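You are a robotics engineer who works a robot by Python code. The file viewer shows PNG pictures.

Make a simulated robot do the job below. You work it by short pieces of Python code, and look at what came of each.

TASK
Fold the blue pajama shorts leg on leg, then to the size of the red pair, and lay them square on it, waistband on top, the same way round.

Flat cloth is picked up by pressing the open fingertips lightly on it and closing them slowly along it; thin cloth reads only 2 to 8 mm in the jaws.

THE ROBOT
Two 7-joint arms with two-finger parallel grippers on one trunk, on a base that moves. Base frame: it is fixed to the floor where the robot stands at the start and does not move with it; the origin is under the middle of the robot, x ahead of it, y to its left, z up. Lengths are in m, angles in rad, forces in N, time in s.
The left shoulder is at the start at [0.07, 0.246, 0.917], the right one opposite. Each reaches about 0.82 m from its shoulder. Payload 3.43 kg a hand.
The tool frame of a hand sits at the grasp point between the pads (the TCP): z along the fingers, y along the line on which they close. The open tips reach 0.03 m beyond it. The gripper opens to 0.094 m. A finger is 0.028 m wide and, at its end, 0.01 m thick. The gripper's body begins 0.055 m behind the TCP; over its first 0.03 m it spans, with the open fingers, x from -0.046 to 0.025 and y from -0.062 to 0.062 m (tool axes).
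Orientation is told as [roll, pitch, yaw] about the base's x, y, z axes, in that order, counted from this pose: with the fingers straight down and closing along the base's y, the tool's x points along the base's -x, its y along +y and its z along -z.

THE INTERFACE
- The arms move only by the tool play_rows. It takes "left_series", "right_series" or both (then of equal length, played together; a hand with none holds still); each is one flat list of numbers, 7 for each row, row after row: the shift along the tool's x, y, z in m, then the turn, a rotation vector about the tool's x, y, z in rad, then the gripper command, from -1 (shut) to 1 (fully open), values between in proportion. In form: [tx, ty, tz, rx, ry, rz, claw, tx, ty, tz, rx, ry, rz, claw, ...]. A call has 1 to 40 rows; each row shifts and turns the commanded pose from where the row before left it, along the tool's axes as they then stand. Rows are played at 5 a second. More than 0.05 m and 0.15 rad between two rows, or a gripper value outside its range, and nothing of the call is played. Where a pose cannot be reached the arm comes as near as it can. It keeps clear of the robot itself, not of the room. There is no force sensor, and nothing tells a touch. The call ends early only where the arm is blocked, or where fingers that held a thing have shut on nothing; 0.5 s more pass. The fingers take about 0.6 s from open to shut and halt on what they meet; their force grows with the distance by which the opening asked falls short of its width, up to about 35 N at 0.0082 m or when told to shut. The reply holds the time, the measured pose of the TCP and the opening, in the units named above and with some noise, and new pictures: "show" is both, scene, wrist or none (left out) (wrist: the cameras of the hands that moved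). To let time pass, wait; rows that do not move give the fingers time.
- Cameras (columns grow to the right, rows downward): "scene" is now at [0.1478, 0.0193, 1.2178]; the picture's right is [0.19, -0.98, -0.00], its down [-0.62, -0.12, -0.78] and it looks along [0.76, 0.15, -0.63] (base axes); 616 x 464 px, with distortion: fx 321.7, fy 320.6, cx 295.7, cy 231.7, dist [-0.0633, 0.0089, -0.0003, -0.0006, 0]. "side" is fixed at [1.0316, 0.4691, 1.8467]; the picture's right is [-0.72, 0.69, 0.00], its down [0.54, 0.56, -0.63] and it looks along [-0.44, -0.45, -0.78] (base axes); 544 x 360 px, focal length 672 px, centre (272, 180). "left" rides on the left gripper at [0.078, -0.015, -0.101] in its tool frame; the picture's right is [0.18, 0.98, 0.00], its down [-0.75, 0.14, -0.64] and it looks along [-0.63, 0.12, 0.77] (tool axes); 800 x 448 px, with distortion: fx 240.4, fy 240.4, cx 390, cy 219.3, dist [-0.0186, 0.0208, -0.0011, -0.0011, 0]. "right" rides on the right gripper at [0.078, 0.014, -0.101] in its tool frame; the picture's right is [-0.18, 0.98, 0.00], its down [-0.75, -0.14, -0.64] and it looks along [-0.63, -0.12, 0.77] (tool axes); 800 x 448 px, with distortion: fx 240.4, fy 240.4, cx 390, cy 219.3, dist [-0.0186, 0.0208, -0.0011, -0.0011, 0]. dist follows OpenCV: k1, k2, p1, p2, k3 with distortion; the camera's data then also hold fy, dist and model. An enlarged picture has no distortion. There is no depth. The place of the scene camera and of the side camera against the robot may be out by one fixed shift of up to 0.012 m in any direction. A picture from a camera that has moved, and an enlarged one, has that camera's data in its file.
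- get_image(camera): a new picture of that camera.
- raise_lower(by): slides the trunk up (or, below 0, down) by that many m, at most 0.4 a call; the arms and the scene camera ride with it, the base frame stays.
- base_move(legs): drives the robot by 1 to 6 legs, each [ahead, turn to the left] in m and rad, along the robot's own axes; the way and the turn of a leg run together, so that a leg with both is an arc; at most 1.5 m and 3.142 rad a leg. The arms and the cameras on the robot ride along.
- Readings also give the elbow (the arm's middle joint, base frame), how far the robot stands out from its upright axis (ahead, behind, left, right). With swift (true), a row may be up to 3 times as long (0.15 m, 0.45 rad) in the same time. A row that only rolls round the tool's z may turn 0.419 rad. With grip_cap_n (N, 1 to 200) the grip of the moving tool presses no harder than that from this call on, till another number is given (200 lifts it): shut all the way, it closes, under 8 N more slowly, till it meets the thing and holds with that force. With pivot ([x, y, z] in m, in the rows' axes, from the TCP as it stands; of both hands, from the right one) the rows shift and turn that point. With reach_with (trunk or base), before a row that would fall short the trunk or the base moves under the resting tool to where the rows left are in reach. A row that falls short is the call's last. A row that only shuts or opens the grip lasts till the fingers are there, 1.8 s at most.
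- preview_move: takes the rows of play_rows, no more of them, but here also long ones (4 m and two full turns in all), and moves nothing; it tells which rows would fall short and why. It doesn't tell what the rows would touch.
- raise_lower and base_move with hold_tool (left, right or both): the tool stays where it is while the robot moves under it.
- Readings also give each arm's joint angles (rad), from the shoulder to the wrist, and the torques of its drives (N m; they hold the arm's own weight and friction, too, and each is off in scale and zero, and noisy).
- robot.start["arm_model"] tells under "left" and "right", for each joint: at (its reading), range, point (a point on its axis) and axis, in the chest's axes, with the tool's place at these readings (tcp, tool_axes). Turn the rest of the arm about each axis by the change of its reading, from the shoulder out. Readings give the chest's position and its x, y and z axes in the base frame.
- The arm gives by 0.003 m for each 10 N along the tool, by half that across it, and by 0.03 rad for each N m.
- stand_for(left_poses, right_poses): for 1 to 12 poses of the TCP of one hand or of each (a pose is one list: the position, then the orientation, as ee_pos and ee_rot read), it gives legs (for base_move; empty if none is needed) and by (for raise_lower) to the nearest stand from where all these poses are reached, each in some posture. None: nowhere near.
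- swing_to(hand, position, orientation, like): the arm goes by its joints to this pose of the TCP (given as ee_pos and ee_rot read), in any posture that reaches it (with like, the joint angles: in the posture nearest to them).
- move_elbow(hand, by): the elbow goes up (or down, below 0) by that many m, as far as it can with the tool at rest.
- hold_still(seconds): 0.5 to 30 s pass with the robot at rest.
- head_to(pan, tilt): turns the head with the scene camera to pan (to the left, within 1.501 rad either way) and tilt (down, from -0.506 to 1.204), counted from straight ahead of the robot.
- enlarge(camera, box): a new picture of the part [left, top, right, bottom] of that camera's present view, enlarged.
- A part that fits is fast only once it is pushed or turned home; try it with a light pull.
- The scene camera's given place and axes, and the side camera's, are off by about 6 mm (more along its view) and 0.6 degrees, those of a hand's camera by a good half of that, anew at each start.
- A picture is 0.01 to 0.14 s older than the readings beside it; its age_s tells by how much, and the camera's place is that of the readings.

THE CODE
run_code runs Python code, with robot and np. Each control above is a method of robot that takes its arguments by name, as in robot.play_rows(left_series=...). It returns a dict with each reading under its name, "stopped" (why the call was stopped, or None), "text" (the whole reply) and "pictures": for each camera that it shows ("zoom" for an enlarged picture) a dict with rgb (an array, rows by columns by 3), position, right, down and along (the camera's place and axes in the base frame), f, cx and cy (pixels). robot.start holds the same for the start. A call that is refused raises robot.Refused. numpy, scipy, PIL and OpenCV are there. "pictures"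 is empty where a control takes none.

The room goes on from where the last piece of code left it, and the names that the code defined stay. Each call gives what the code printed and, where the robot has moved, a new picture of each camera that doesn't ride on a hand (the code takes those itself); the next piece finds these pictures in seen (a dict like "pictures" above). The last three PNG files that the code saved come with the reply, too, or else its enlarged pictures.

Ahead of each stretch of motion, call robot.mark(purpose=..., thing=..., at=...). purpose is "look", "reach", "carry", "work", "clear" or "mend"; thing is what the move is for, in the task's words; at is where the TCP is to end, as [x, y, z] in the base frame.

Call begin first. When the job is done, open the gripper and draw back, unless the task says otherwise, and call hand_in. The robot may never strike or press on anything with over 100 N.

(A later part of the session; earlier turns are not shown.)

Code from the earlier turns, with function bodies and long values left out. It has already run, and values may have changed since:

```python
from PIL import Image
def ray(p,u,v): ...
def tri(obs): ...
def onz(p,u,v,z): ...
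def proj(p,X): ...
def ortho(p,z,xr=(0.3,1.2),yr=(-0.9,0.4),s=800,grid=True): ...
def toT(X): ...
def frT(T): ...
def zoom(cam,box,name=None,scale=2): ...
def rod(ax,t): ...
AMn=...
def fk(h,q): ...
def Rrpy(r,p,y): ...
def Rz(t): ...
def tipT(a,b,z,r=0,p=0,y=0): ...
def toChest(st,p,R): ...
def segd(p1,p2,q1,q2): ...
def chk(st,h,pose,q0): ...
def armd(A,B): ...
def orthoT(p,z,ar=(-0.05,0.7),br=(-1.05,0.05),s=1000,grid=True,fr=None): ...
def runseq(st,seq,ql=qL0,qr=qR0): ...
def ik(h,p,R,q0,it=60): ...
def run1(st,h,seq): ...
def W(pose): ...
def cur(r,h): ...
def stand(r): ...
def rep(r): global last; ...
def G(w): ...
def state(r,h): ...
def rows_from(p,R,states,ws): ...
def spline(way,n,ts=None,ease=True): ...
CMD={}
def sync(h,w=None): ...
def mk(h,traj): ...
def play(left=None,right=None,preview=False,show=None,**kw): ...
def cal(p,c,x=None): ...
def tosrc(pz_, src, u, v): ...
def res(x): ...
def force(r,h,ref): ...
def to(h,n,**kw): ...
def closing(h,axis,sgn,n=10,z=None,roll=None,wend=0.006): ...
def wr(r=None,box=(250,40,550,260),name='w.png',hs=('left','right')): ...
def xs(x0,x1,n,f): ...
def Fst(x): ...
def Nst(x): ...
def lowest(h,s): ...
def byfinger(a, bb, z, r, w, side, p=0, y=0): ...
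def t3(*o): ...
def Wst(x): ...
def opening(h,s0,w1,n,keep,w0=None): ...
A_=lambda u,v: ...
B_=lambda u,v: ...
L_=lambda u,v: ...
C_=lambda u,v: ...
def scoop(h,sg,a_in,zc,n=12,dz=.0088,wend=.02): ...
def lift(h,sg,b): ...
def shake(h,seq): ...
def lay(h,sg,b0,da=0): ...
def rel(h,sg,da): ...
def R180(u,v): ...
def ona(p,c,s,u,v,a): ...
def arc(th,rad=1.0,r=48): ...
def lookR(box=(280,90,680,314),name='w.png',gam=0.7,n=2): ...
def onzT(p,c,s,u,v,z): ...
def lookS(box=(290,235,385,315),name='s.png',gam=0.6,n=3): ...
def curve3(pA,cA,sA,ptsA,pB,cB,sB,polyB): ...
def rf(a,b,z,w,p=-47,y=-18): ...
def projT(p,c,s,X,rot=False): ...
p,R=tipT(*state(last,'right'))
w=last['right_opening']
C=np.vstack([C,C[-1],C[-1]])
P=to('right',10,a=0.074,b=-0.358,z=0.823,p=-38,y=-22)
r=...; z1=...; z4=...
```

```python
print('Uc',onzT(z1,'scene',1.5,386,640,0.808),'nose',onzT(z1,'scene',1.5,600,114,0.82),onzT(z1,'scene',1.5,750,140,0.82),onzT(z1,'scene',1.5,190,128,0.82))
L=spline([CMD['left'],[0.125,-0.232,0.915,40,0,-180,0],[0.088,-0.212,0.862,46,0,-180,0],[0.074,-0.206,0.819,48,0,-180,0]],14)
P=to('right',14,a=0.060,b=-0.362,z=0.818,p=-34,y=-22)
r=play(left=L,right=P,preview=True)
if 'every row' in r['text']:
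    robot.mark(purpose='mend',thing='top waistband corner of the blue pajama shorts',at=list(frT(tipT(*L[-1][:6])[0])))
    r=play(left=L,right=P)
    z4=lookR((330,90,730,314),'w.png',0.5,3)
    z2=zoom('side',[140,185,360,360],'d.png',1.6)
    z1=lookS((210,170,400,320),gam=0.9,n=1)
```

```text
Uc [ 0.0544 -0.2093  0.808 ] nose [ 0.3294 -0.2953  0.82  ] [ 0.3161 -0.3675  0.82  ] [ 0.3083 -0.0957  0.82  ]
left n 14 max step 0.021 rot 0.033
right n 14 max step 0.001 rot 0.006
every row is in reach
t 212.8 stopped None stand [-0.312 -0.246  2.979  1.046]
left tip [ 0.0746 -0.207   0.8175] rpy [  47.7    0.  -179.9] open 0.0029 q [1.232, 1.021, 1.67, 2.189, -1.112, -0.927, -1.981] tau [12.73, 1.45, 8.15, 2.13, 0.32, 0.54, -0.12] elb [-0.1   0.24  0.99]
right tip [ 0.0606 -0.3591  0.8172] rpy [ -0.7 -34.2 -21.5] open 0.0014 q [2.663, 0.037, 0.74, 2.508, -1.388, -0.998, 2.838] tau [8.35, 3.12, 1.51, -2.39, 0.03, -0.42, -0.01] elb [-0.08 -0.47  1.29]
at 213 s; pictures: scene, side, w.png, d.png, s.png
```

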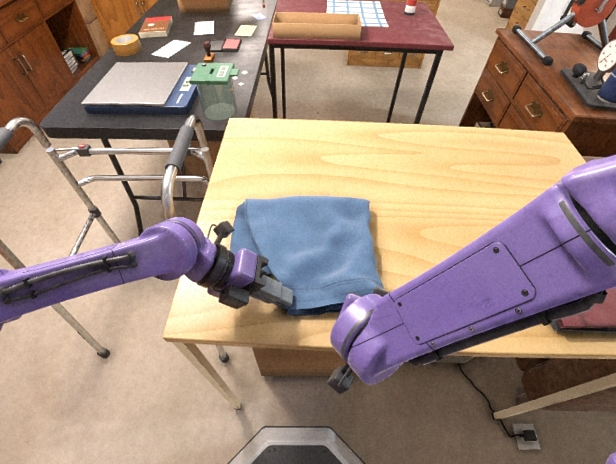

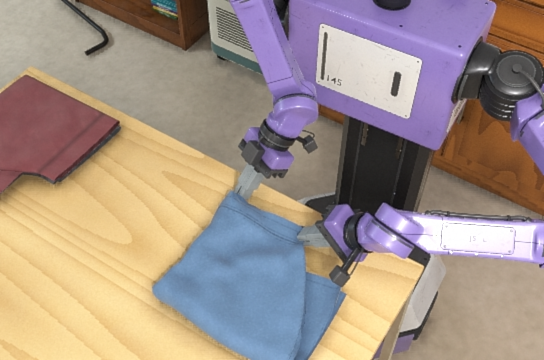

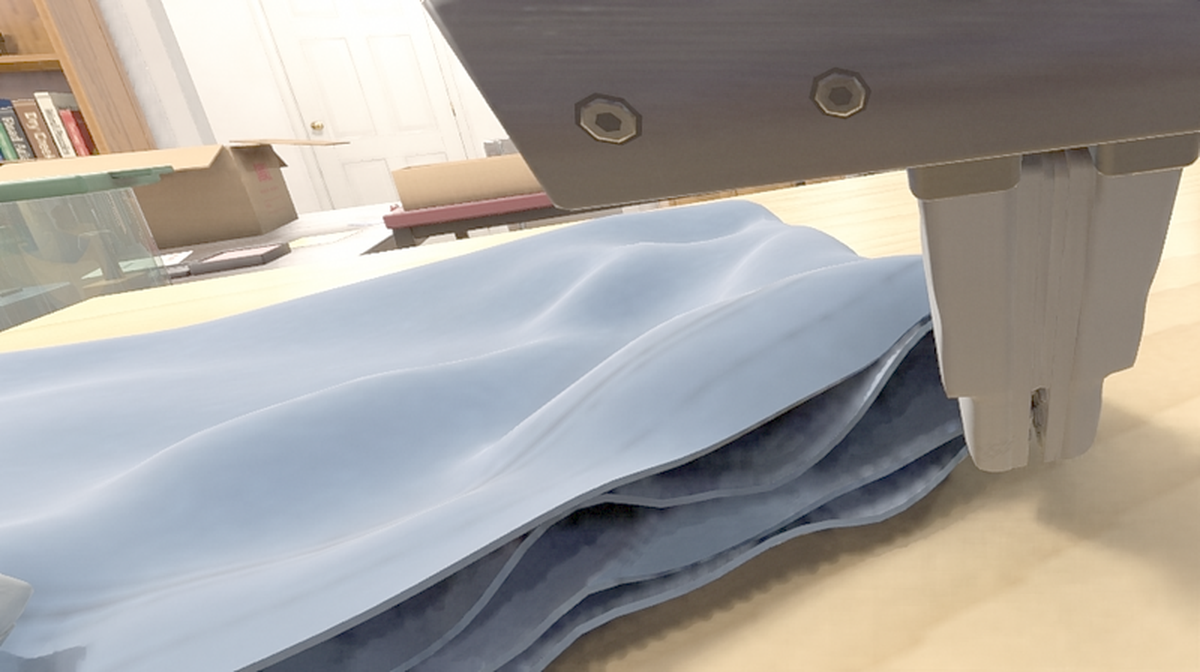

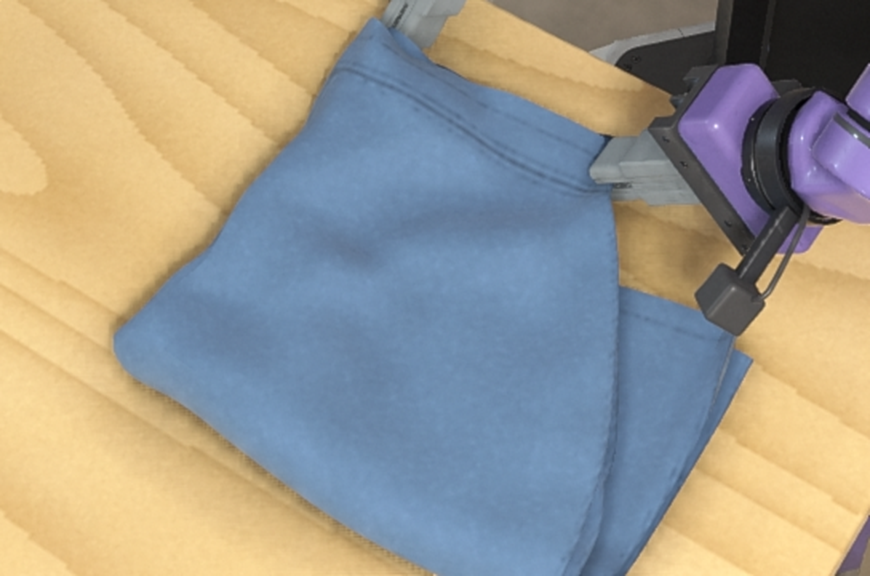

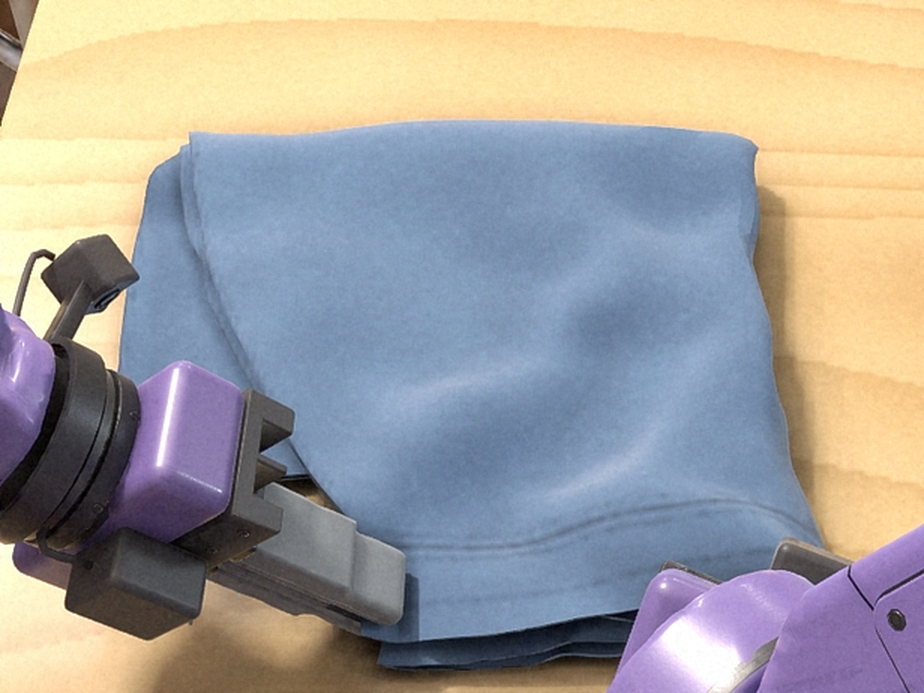

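```python
print('noseR',t3((z1,'scene',1.5,757,148),(z2,'side',1.6,114,346)))
for z in(0.81,0.82,0.83):
    print(z,[onzT(z1,'scene',1.5,u,v,z)[:2] for u,v in[(190,132),(270,135),(450,120),(660,126),(740,134)]])
    print('   ',[onzT(z2,'side',1.6,u,v,z)[:2] for u,v in[(125,375),(180,412),(260,475),(340,530),(440,575)]])
Image.fromarray(orthoT(cal(z1,'scene'),0.815,(0.02,0.38),(-0.43,-0.02),2400)).save('o.png')
```

```text
noseR (array([ 0.3136, -0.3711,  0.8171]), [0.0001, 0.0001])
0.81 [array([ 0.315 , -0.0935]), array([ 0.3152, -0.1333]), array([ 0.3307, -0.2217]), array([ 0.3326, -0.3261]), array([ 0.3294, -0.3654])]
    [array([ 0.3214, -0.3584]), array([ 0.3228, -0.3205]), array([ 0.3287, -0.2638]), array([ 0.331 , -0.2118]), array([ 0.3234, -0.1561])]
0.82 [array([ 0.3056, -0.0961]), array([ 0.3059, -0.1352]), array([ 0.321, -0.222]), array([ 0.3229, -0.3244]), array([ 0.3197, -0.363 ])]
    [array([ 0.325 , -0.3538]), array([ 0.3263, -0.3162]), array([ 0.3322, -0.2601]), array([ 0.3344, -0.2086]), array([ 0.3269, -0.1534])]
0.83 [array([ 0.2962, -0.0988]), array([ 0.2965, -0.1371]), array([ 0.3113, -0.2222]), array([ 0.3131, -0.3227]), array([ 0.3101, -0.3605])]
    [array([ 0.3285, -0.3492]), array([ 0.3298, -0.312 ]), array([ 0.3357, -0.2564]), array([ 0.3379, -0.2054]), array([ 0.3305, -0.1507])]
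at 213 s; pictures: o.png
```

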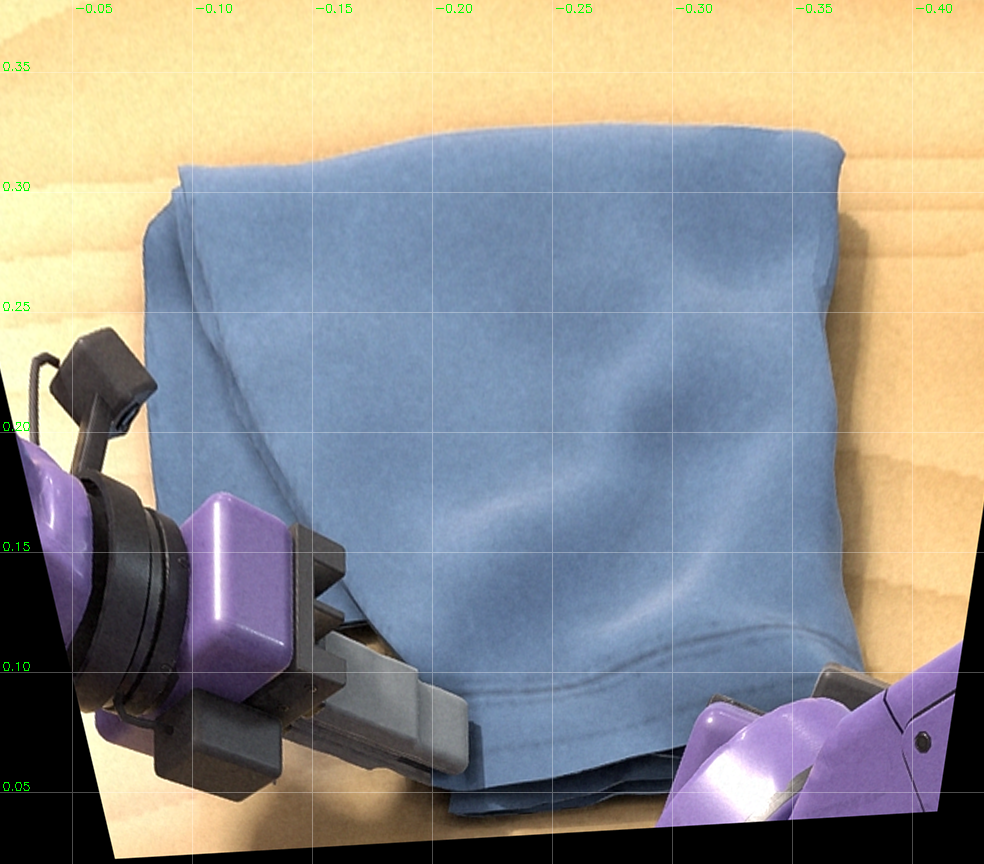

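```python
sL=CMD['left'].copy();sR=CMD['right'].copy()
l1=sL.copy();l1[0]=0.066;l1[1]=-0.207;l1[2]=0.817
La=spline([sL,l1],3);Lb=opening('left',l1,0.02,4,-1,w0=0.003)
Ra=np.array([sR]*3);Rb=np.array([np.r_[sR[:6],w] for w in(0.004,0.008,0.012,0.014)])
L1=np.vstack([La,Lb]);R1=np.vstack([Ra,Rb])
l2=Lb[-1].copy();l2[1]+=0.03;l2[2]+=0.006
r2=Rb[-1].copy();r2[:3]+=[-0.016,0.003,0.026];r2[4]=-27
L2=spline([Lb[-1],l2,[0.10,-0.135,0.885,30,0,-160,0.04],[0.22,-0.13,0.895,5,0,-112,0.065],[0.280,-0.135,0.858,-7,0,-90,0.072]],26,ts=[0,.15,.42,.76,1])
R2=spline([Rb[-1],r2,[0.085,-0.375,0.895,0,-10,5,0.035],[0.22,-0.35,0.90,4,0,62,0.065],[0.294,-0.335,0.858,7,0,90,0.072]],26,ts=[0,.15,.42,.76,1])
r=play(left=np.vstack([L1,L2]),right=np.vstack([R1,R2]),preview=True)
print(Lb[-1])
```

```text
left n 33 max step 0.021 rot 0.151
right n 33 max step 0.024 rot 0.162
right hand would fall short: row 8, 9, 10, 11, 12, 13 (row 8: joint 4 at its end (1 is at the shoulder); short by 0.006 m and 0.017 rad; another posture of the arm reaches the last pose; with reach_with the robot looks for a place from which the rows are in reach)
[   0.066    -0.2127    0.8233   48.        0.     -180.        0.02  ]
at 213 s; pictures: scene, side
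```

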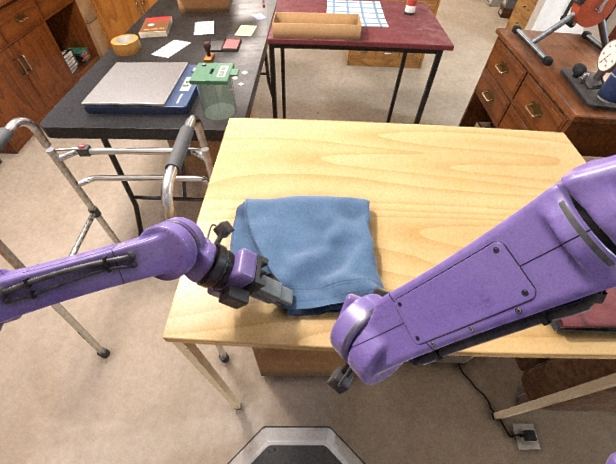

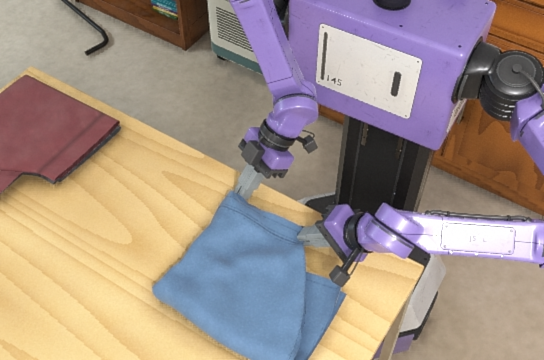

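```python
r2=Rb[-1].copy();r2[:3]+=[-0.020,0.004,0.014];r2[4]=-19;r2[5]=-20
L2=spline([Lb[-1],l2,[0.10,-0.135,0.885,30,0,-160,0.04],[0.22,-0.13,0.895,5,0,-112,0.065],[0.280,-0.135,0.858,-7,0,-90,0.072]],30,ts=[0,.17,.42,.76,1])
R2=spline([Rb[-1],r2,[0.062,-0.365,0.885,0,-3,6,0.035],[0.21,-0.35,0.90,4,0,62,0.065],[0.294,-0.335,0.858,7,0,90,0.072]],30,ts=[0,.17,.42,.76,1])
r=play(left=np.vstack([L1,L2]),right=np.vstack([R1,R2]),preview=True)
```

```text
left n 37 max step 0.018 rot 0.130
right n 37 max step 0.023 rot 0.134
every row is in reach
at 213 s; pictures: scene, side
```

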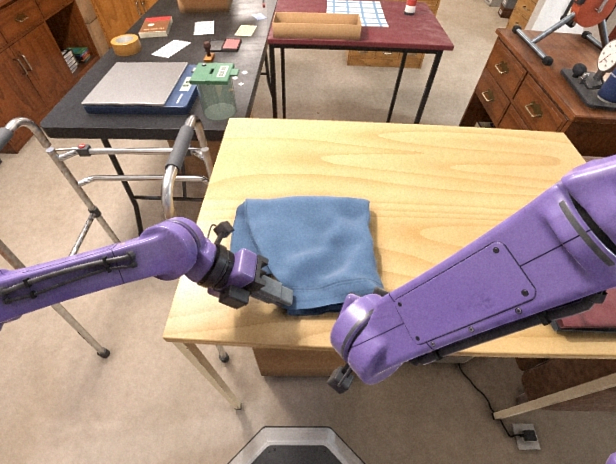

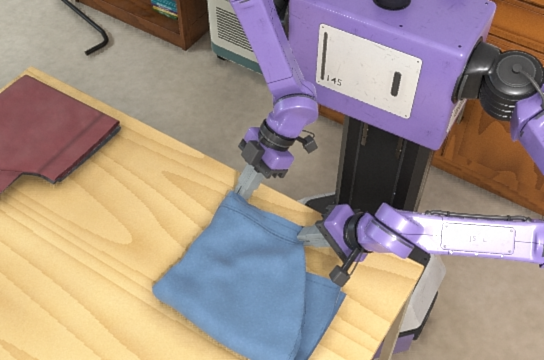

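```python
robot.mark(purpose='clear',thing='waistband of the blue pajama shorts',at=list(frT(tipT(*R2[10][:6])[0])))
r=play(left=np.vstack([L1,L2[:11]]),right=np.vstack([R1,R2[:11]]))
z2=zoom('side',[140,185,360,360],'d.png',1.6)
z1=lookS((210,170,400,320),gam=0.9,n=1)
z4=lookR((200,0,700,280),'w.png',0.8,1)
```

```text
t 217.1 stopped None stand [-0.312 -0.246  2.979  1.046]
left tip [ 0.0851 -0.1466  0.8667] rpy [  37.9    0.1 -169.4] open 0.0317 q [1.417, 1.168, 1.712, 2.292, -1.073, -1.155, -1.635] tau [11.83, 0.43, 8.42, 0.59, 0.24, 0.37, -0.07] elb [-0.13  0.26  1.03]
right tip [ 0.0502 -0.3614  0.8689] rpy [-0.1 -6.4 -5.5] open 0.0263 q [2.599, 0.639, 0.768, 2.382, -0.805, -1.199, 1.791] tau [9.88, -0.6, 4.61, -3.86, 0.1, -0.08, -0.06] elb [-0.08 -0.64  1.25]
at 217 s; pictures: scene, side, d.png, s.png, w.png
```

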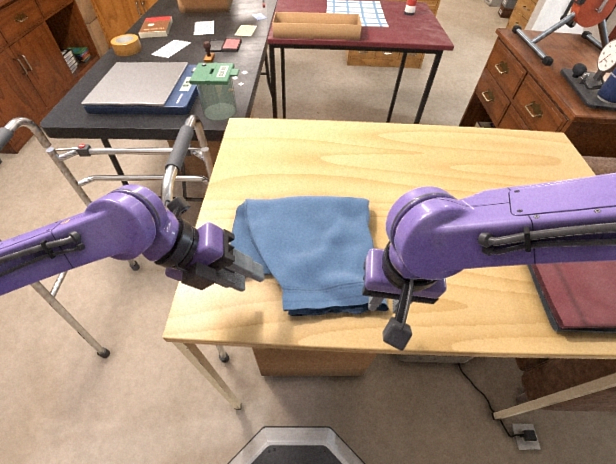

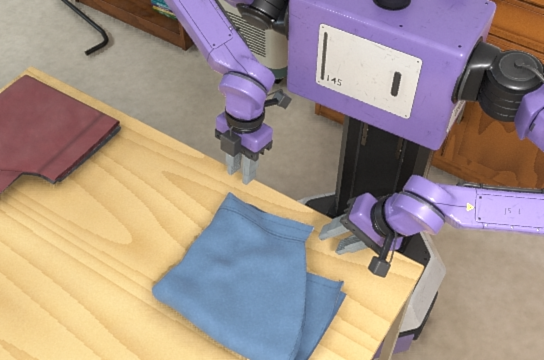

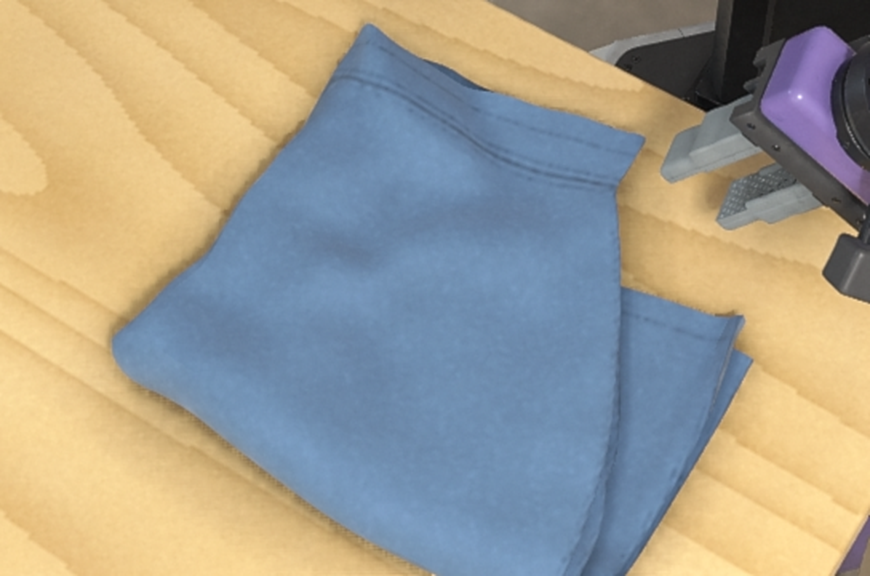

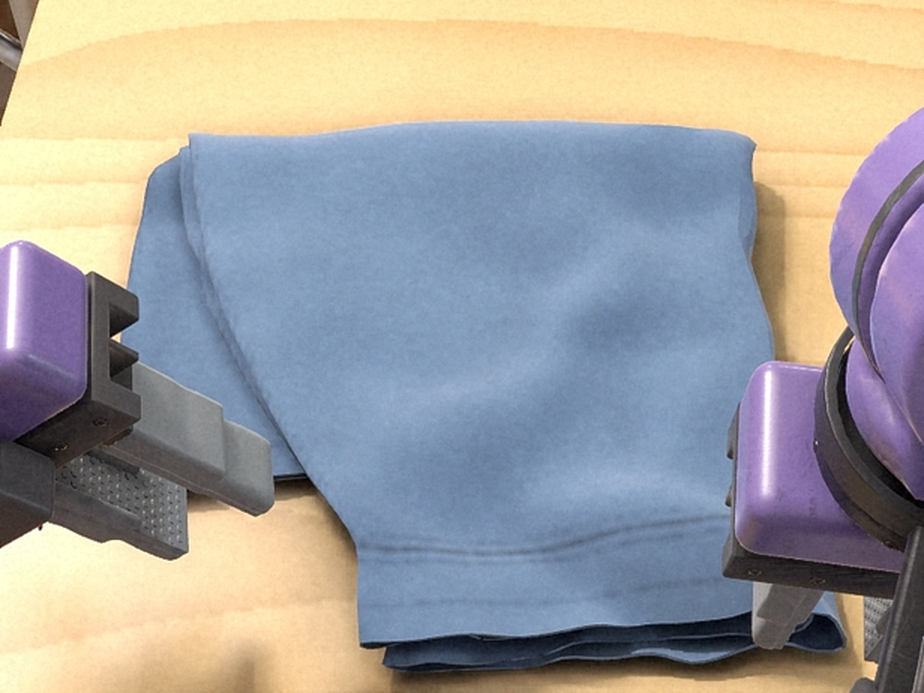

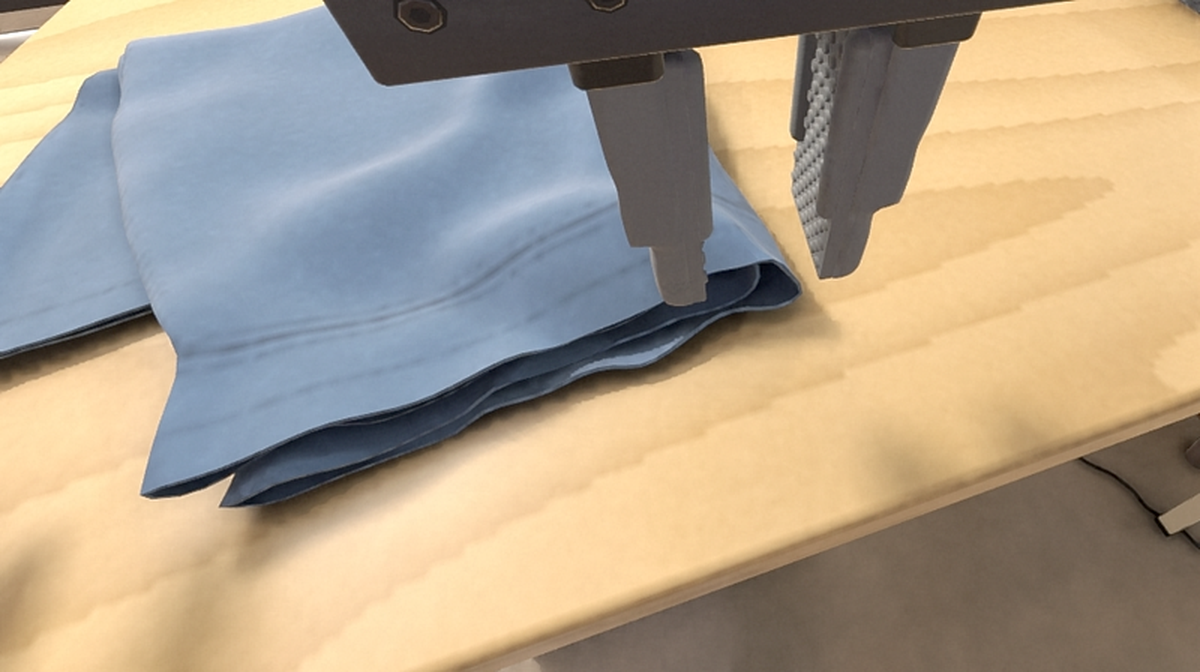

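```python
Image.fromarray(orthoT(cal(z1,'scene'),0.815,(0.02,0.38),(-0.43,-0.02),2400)).save('o.png')
robot.mark(purpose='reach',thing='cross fold of the blue pajama shorts',at=list(frT([0.294,-0.335,0.835])))
r=play(left=L2[11:],right=R2[11:])
wp=wr(None,box=(230,30,570,260))
```

```text
t 221.4 stopped None stand [-0.312 -0.246  2.979  1.046]
left tip [ 0.2812 -0.1366  0.8558] rpy [ -7.3   0.1 -90. ] open 0.0716 q [1.761, 0.208, 1.299, 0.967, -0.578, -1.939, -0.271] tau [21.15, 0.83, 7.21, -1.5, -0.08, 0.15, 0.0] elb [0.03 0.05 1.09]
right tip [ 0.2936 -0.334   0.8557] rpy [ 7.3  0.4 89.9] open 0.0702 q [1.827, 0.286, 1.18, 1.026, -0.524, -1.866, -0.267] tau [18.57, 0.11, 5.71, -2.54, 0.11, 0.05, -0.06] elb [ 0.05 -0.53  1.11]
at 221 s; pictures: scene, side, o.png, w.png
```

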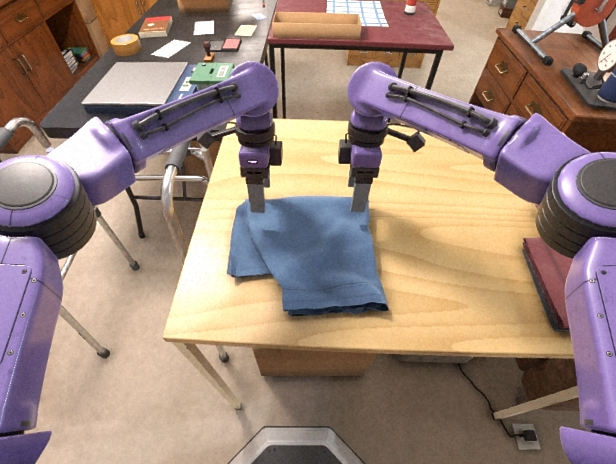

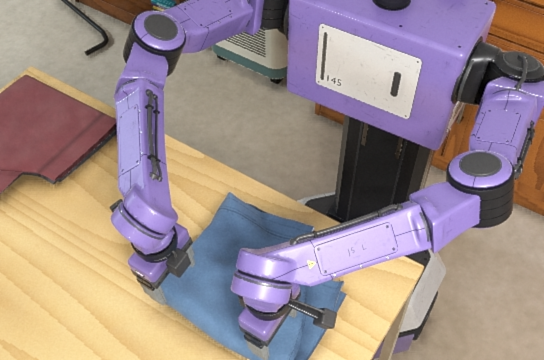

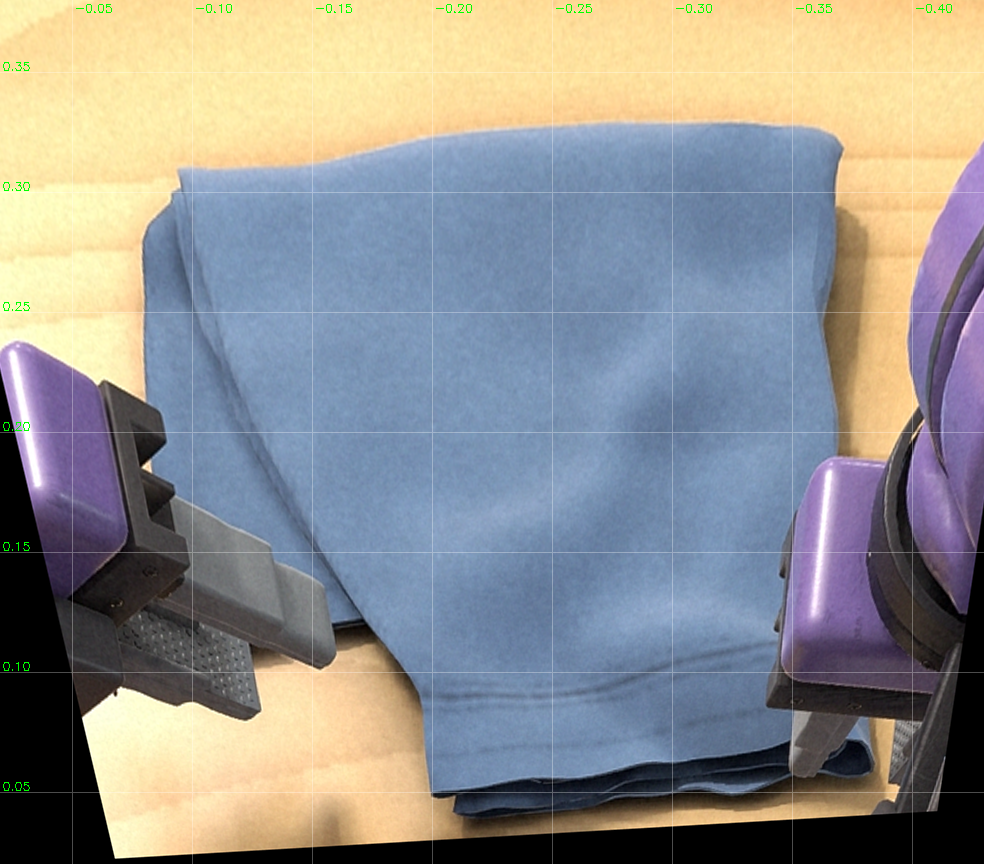

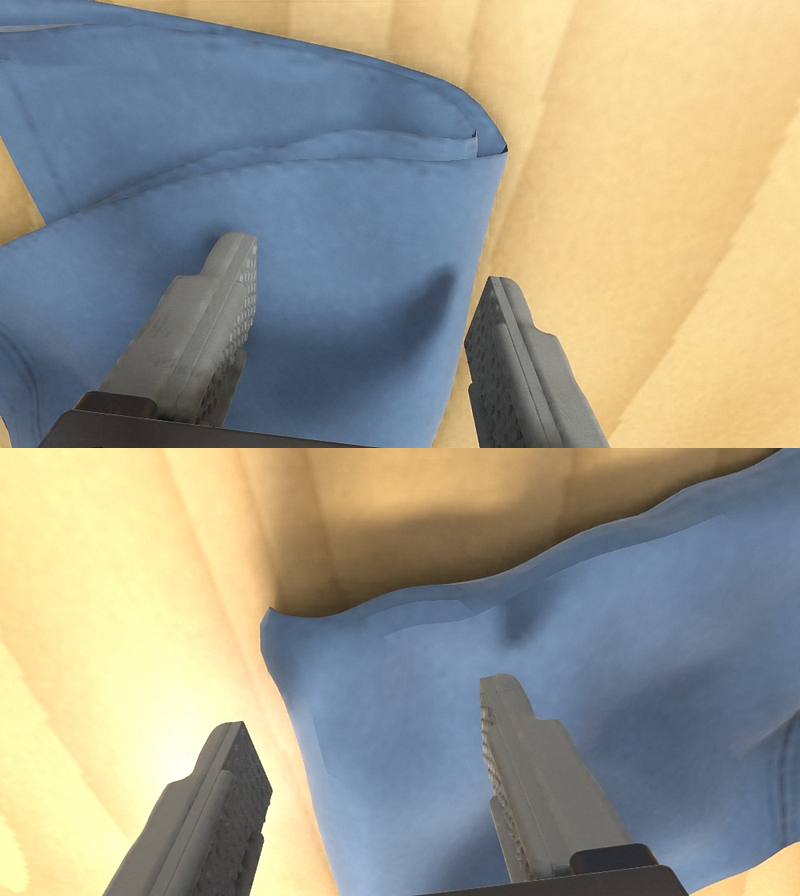

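```python
for z in(0.808,0.815):
    print('L',[onzT(wp[0],'left',1,u,v,z)[:2] for u,v in[(507,153),(490,225),(472,295),(455,370),(435,440),(477,150)]])
    print('R',[onzT(wp[1],'right',1,u,v-448,z)[:2] for u,v in[(270,607),(261,640),(285,700),(305,770),(315,830),(335,890)]])
for h,p in zip(('left','right'),wp): print(toT(cal(p,h)['position']))
print('Lcorner',t3((wp[0],'left',1,507,153),(z1,'scene',1.5,190,134)))
print('Rcorner',t3((wp[1],'right',1,270,607-448),(z1,'scene',1.5,756,147)))
print(tipT(0,0,0,-7,0,-90)[1].round(2),tipT(0,0,0,7,0,90)[1].round(2))
```

```text
L [array([ 0.3136, -0.0943]), array([ 0.3164, -0.1208]), array([ 0.3191, -0.1523]), array([ 0.3238, -0.1944]), array([ 0.3273, -0.246 ]), array([ 0.3031, -0.0956])]
R [array([ 0.3174, -0.3706]), array([ 0.3242, -0.3605]), array([ 0.3231, -0.3362]), array([ 0.325 , -0.3026]), array([ 0.3302, -0.2681]), array([ 0.3315, -0.2238])]
L [array([ 0.3125, -0.0928]), array([ 0.3152, -0.1182]), array([ 0.3178, -0.1485]), array([ 0.3223, -0.1891]), array([ 0.3256, -0.2386]), array([ 0.3023, -0.094 ])]
R [array([ 0.3164, -0.3722]), array([ 0.323 , -0.3625]), array([ 0.3219, -0.3391]), array([ 0.3237, -0.3069]), array([ 0.3287, -0.2738]), array([ 0.33  , -0.2312])]
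[ 0.2837 -0.0547  0.9899]
[ 0.2926 -0.4108  0.9855]
Lcorner (array([ 0.3132, -0.0938,  0.8105]), [0.0, 0.0])
Rcorner (array([ 0.3166, -0.3717,  0.8145]), [0.0004, 0.0004])
[[-0.    0.99 -0.12]
 [ 1.    0.   -0.  ]
 [ 0.   -0.12 -0.99]] [[-0.   -0.99 -0.12]
 [-1.    0.    0.  ]
 [ 0.    0.12 -0.99]]
at 221 s; pictures: none, as the robot has not moved
```

```python
gl=np.array([0.290,-0.135,0.8035,-7,0,-90,0.072]);gr=np.array([0.296,-0.335,0.8035,7,0,90,0.072])
Ld=spline([CMD['left'],gl+[0,0,.025,0,0,0,0],gl],8,ts=[0,.5,1]);Rd=spline([CMD['right'],gr+[0,0,.025,0,0,0,0],gr],8,ts=[0,.5,1])
sv={h:CMD[h].copy() for h in CMD};CMD['left']=gl.copy();CMD['right']=gr.copy()
Ls=scoop('left',-1,0.2543,0.8035);Rs=scoop('right',1,0.2603,0.8035);CMD.update(sv)
print(Ls.round(3)[[0,4,8,-1]])
r=play(left=np.vstack([Ld,Ls]),right=np.vstack([Rd,Rs]),preview=True)
```

```text
[[  0.287  -0.135   0.804  -7.662   0.    -90.      0.066]
 [  0.275  -0.135   0.804 -12.094   0.    -90.      0.042]
 [  0.263  -0.135   0.804 -24.      0.    -90.      0.018]
 [  0.263  -0.135   0.804 -24.      0.    -90.      0.   ]]
left n 22 max step 0.009 rot 0.078
right n 22 max step 0.009 rot 0.078
every row is in reach
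at 221 s; pictures: scene, side
```

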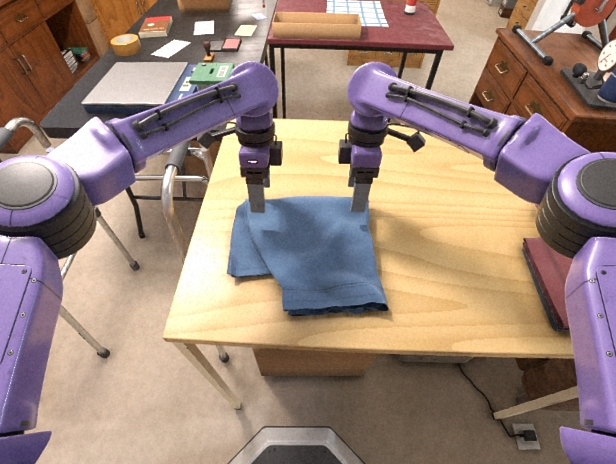

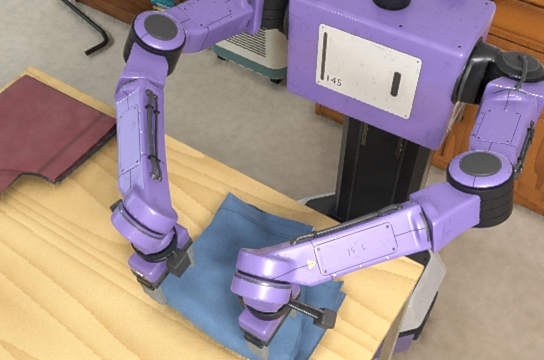

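```python
robot.mark(purpose='reach',thing='cross fold of the blue pajama shorts',at=list(frT(tipT(*gr[:6])[0])))
r=play(left=Ld,right=Rd)
wp=wr(None,box=(230,30,570,260))
```

```text
t 223.3 stopped None stand [-0.312 -0.246  2.979  1.046]
left tip [ 0.2912 -0.136   0.8058] rpy [ -6.8   0.1 -90. ] open 0.0716 q [1.653, 0.169, 1.311, 0.881, -0.691, -1.855, -0.351] tau [17.43, 0.51, 4.77, -0.41, 0.16, -0.07, -0.09] elb [0.03 0.04 1.06]
right tip [ 0.2941 -0.3331  0.8066] rpy [ 7.2  0.2 89.8] open 0.0706 q [1.745, 0.272, 1.155, 1.009, -0.602, -1.756, -0.326] tau [14.52, 0.61, 3.05, -1.34, -0.27, -0.2, -0.06] elb [ 0.06 -0.53  1.08]
at 223 s; pictures: scene, side, w.png
```

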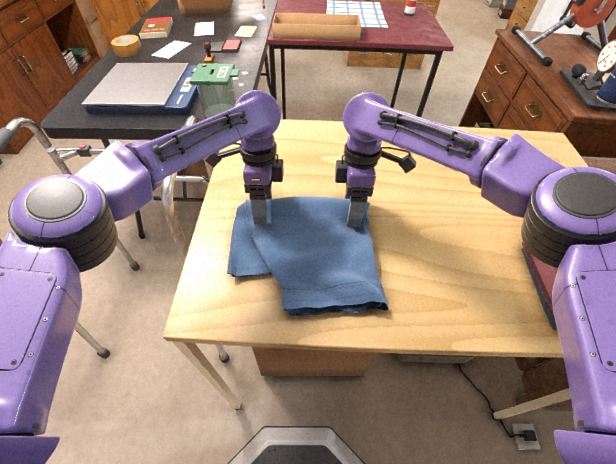

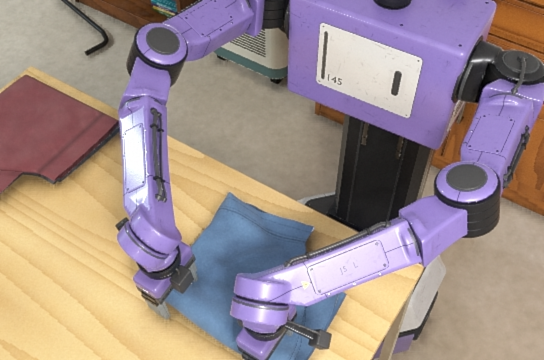

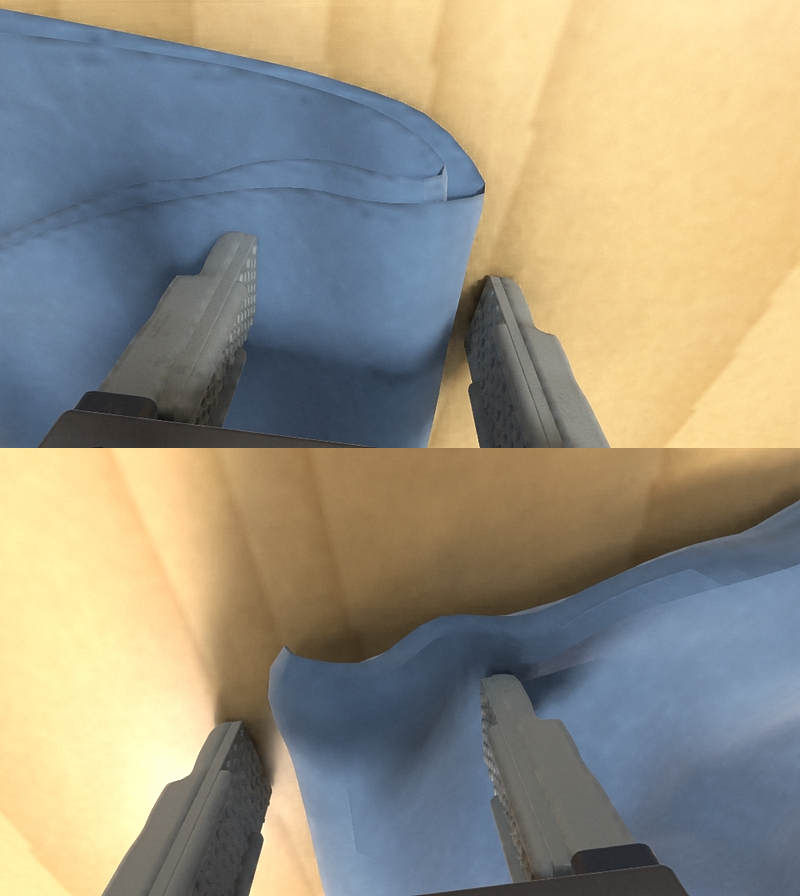

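```python
r=play(left=Ls,right=Rs)
wp=wr(None,box=(230,30,570,260))
z1=lookS((210,150,400,320),gam=0.9,n=1)
```

```text
t 226.1 stopped None stand [-0.312 -0.246  2.979  1.046]
left tip [ 0.2673 -0.1367  0.8079] rpy [-23.3  -0.1 -89.8] open 0.0173 q [1.559, -0.106, 1.299, 0.323, -0.29, -2.349, -0.309] tau [11.79, -0.16, 0.93, -0.04, 0.02, -0.77, 0.04] elb [ 0.03 -0.04  1.03]
right tip [ 0.2698 -0.3328  0.808 ] rpy [23.8  0.  90. ] open 0.0151 q [1.644, 0.11, 1.173, 0.648, -0.229, -2.19, -0.258] tau [11.73, 0.8, 1.03, -0.3, -0.2, -0.58, -0.01] elb [ 0.06 -0.48  1.06]
at 226 s; pictures: scene, side, w.png, s.png
```

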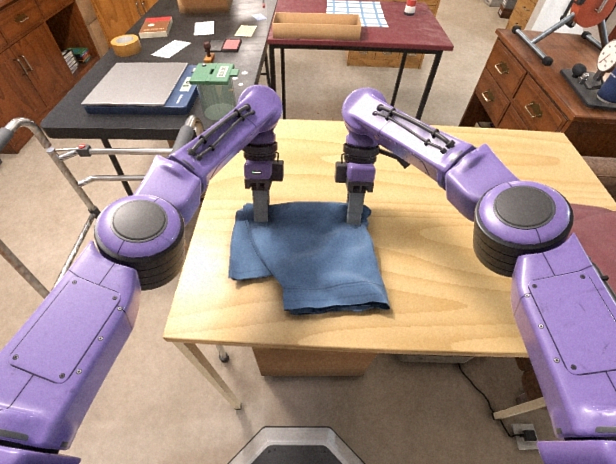

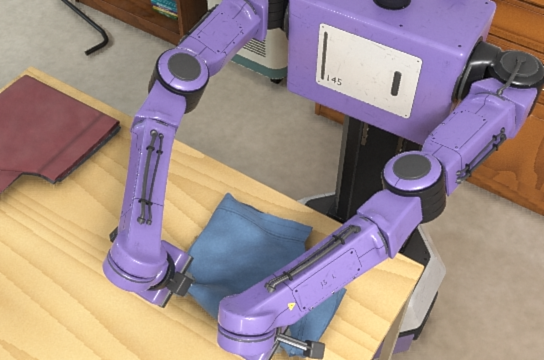

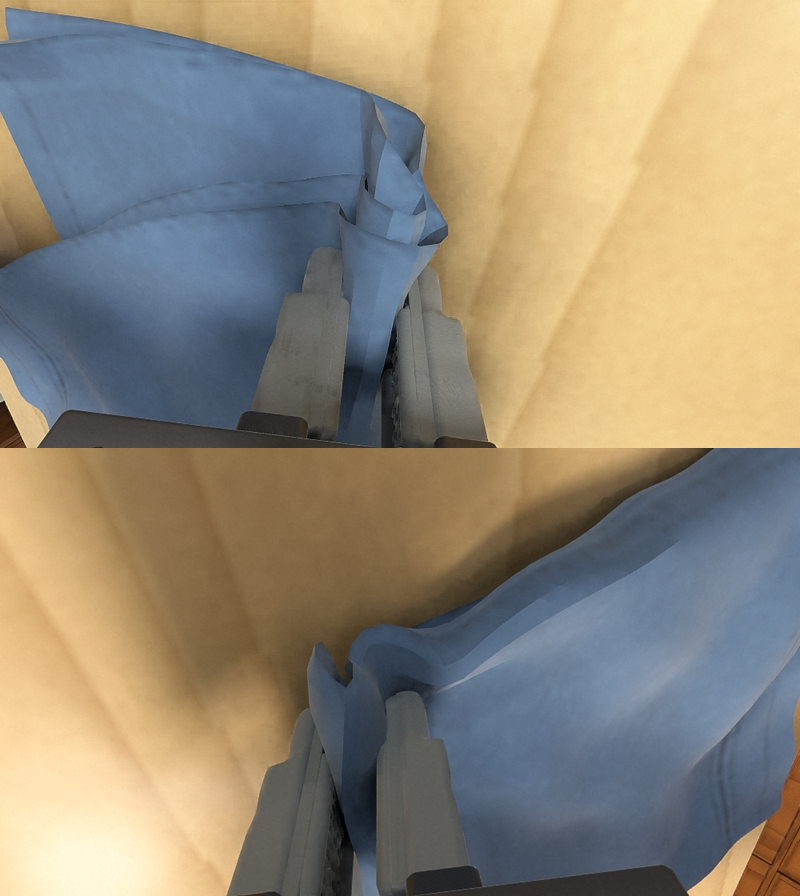

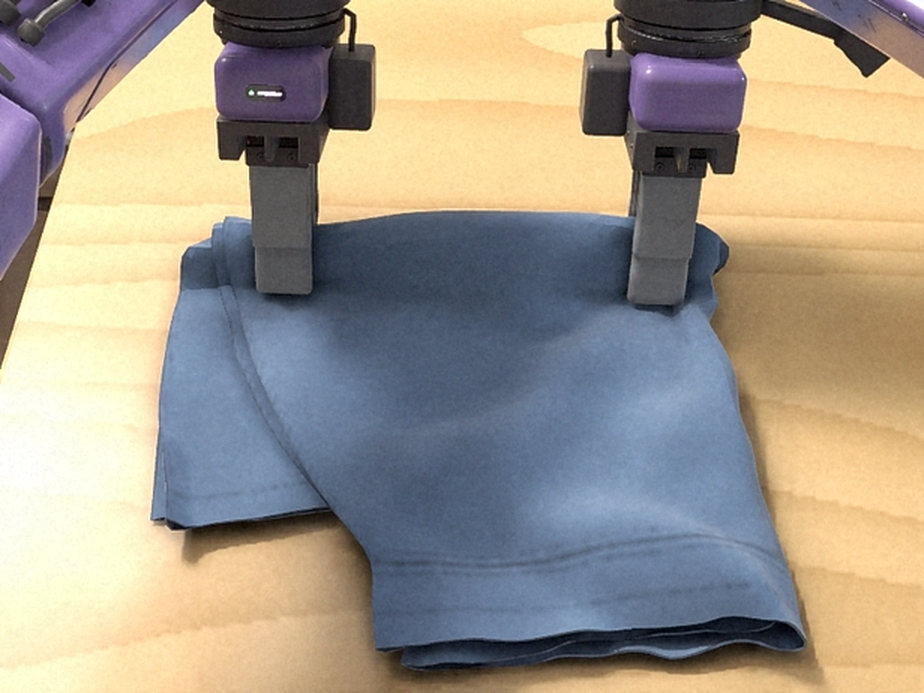

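```python
print(AMn['left']['rng'].T,AMn['right']['rng'].T,sep='\n')
def laypts(h,a):
    sg=-1 if h=='left' else 1;y=-180 if h=='left' else 0
    return [tipT(a,-0.684-s,0.826+hh,sg*r_,0,y) for s,hh,r_ in[(-.03,.26,6),(.045,.15,14),(.11,.095,20),(.218,.012,22),(.245,.012,10),(.25,.08,5)]]
qLn=np.array(last['left_joint angles']);qRn=np.array(last['right_joint angles'])
import time;t0=time.time()
def evalst(st):
    out=[];ql=np.array([1.9,.3,1.3,1.4,-.5,-1.9,-1.0]);qr=np.array([2.1,.4,1.1,1.4,-.4,-1.9,0.6])
    for a,b in zip(laypts('left',.279),laypts('right',.079)):
        ql,el,dl,Al=chk(st,'left',a,ql);qr,er,dr,Ar=chk(st,'right',b,qr)
        ml=np.min(np.minimum(ql-AMn['left']['rng'][:,0],AMn['left']['rng'][:,1]-ql));mr=np.min(np.minimum(qr-AMn['right']['rng'][:,0],AMn['right']['rng'][:,1]-qr))
        out.append([el,er,dl,dr,ml,mr,armd(Al,Ar)])
    o=np.array(out);print(st,'err %.3f %.3f dmax %.3f %.3f dmin %.3f %.3f marg %.2f %.2f arm %.3f'%(*o[:,:4].max(0),*o[:,2:4].min(0),*o[:,4:].min(0)),'sock %.2f leg %.2f'%(np.hypot(st[0]+.1,max(abs(st[1]+1.085)-.045,0)),np.hypot(st[0]-.01,st[1]+.98)))
for st in[(-.27,-.70,-35),(-.28,-.64,-40),(-.28,-.60,-45),(-.27,-.56,-50),(-.26,-.52,-58),(-.30,-.66,-45),(-.29,-.70,-40),(-.26,-.62,-50),(-.24,-.56,-60)]:
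    evalst((*st,1.046))
print(time.time()-t0)
```

```text
[[-1.1519 -0.4014 -2.5656  0.0349 -2.8623 -2.8623 -3.002 ]
 [ 2.9671  2.5656  2.5656  2.5133  2.8623  2.8623  3.002 ]]
[[-1.1519 -0.4014 -2.5656  0.0349 -2.8623 -2.8623 -3.002 ]
 [ 2.9671  2.5656  2.5656  2.5133  2.8623  2.8623  3.002 ]]
(-0.27, -0.7, -35, 1.046) err 0.000 0.007 dmax 0.567 0.570 dmin 0.450 0.434 marg 0.27 0.05 arm 0.184 sock 0.38 leg 0.40
(-0.28, -0.64, -40, 1.046) err 0.000 0.000 dmax 0.599 0.566 dmin 0.469 0.471 marg 0.30 0.07 arm 0.183 sock 0.44 leg 0.45
(-0.28, -0.6, -45, 1.046) err 0.000 0.000 dmax 0.610 0.568 dmin 0.469 0.493 marg 0.27 0.07 arm 0.183 sock 0.48 leg 0.48
(-0.27, -0.56, -50, 1.046) err 0.000 0.000 dmax 0.616 0.565 dmin 0.464 0.509 marg 0.23 0.10 arm 0.184 sock 0.51 leg 0.50
(-0.26, -0.52, -58, 1.046) err 0.000 0.000 dmax 0.611 0.580 dmin 0.453 0.535 marg 0.08 0.05 arm 0.189 sock 0.54 leg 0.53
(-0.3, -0.66, -45, 1.046) err 0.000 0.039 dmax 0.573 0.603 dmin 0.456 0.511 marg 0.07 0.05 arm 0.188 sock 0.43 leg 0.45
(-0.29, -0.7, -40, 1.046) err 0.000 0.037 dmax 0.558 0.598 dmin 0.446 0.475 marg 0.11 0.05 arm 0.183 sock 0.39 leg 0.41
(-0.26, -0.62, -50, 1.046) err 0.007 0.010 dmax 0.560 0.569 dmin 0.430 0.491 marg 0.05 0.05 arm 0.185 sock 0.45 leg 0.45
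(-0.24, -0.56, -60, 1.046) err 0.037 0.005 dmax 0.557 0.565 dmin 0.415 0.519 marg 0.05 0.05 arm 0.185 sock 0.50 leg 0.49
3.6197404861450195
at 226 s; pictures: none, as the robot has not moved
```

```python
def lift2(h,sg,b):
    s=CMD[h];return spline([s,[s[0]-.012,b,.85,sg*20,0,s[5],0],[.155,b,.96,sg*9,0,s[5],0],[.095,b,1.085,0,0,s[5],0]],18,ts=[0,.2,.58,1])
L=lift2('left',-1,-0.135);Rr=lift2('right',1,-0.335)
r=play(left=L,right=Rr,preview=True)
if 'every row' in r['text']:
    robot.mark(purpose='carry',thing='blue pajama shorts',at=list(frT(tipT(*Rr[-1][:6])[0])))
    r=play(left=L,right=Rr)
    wp=wr(None,box=(150,0,650,280))
```

```text
left n 18 max step 0.031 rot 0.038
right n 18 max step 0.032 rot 0.038
every row is in reach
t 230.2 stopped None stand [-0.312 -0.246  2.979  1.046]
left tip [ 0.096  -0.1363  1.0836] rpy [ -0.2   0.1 -89.8] open 0.0112 q [2.34, 0.565, 1.422, 1.702, -0.119, -2.192, 0.307] tau [14.04, 0.02, 7.04, -4.92, 0.02, -0.32, -0.06] elb [-0.07  0.14  1.22]
right tip [ 0.0954 -0.333   1.084 ] rpy [ 0.3  0.3 90. ] open 0.0137 q [2.477, 0.607, 1.281, 1.759, -0.086, -2.112, 0.293] tau [12.16, 0.17, 5.4, -5.38, 0.02, -0.24, -0.04] elb [-0.06 -0.62  1.24]
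at 231 s; pictures: scene, side, w.png
```

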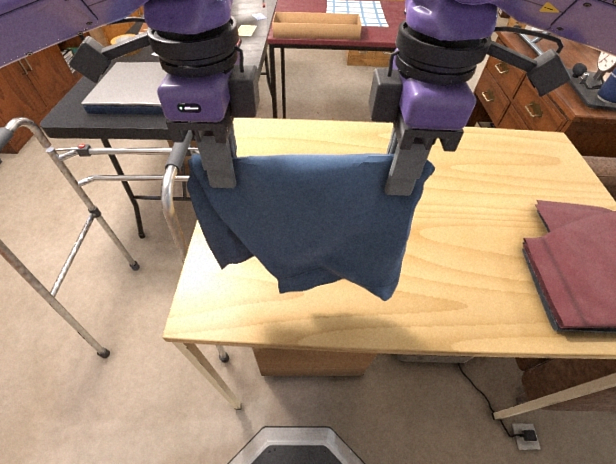

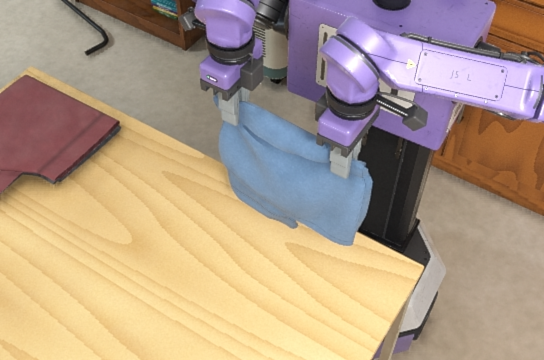

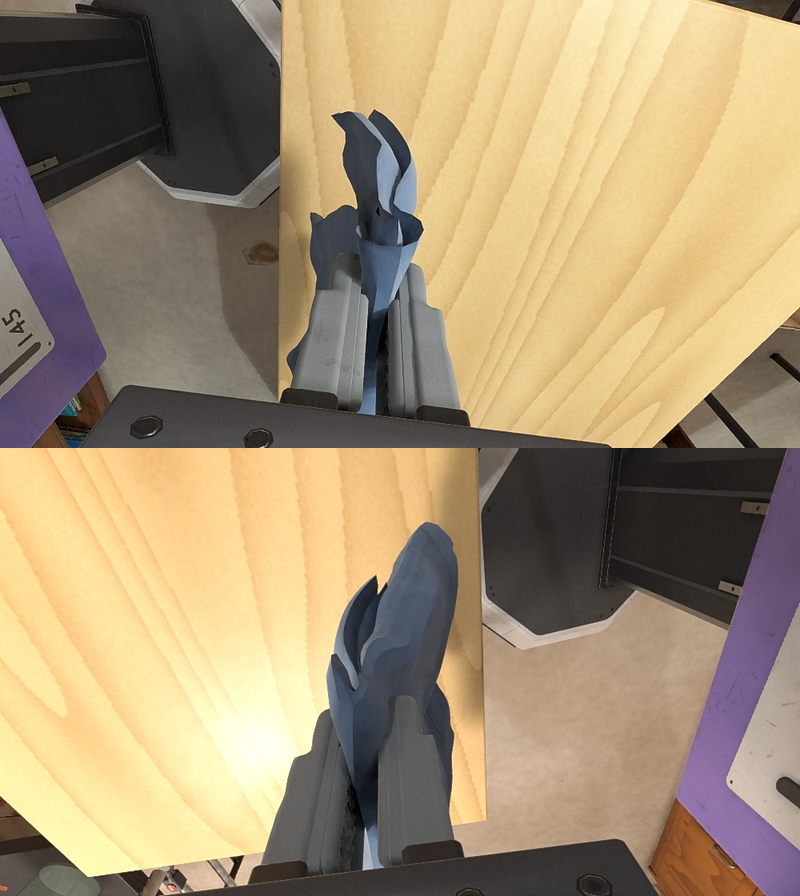

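```python
z1=lookS((170,135,450,320),gam=0.7,n=2)
z2=zoom('side',[200,85,400,255],'d.png',1.6)
wp=wr(None,box=(280,20,500,200))
```

```text
at 233 s; pictures: s.png, d.png, w.png
```

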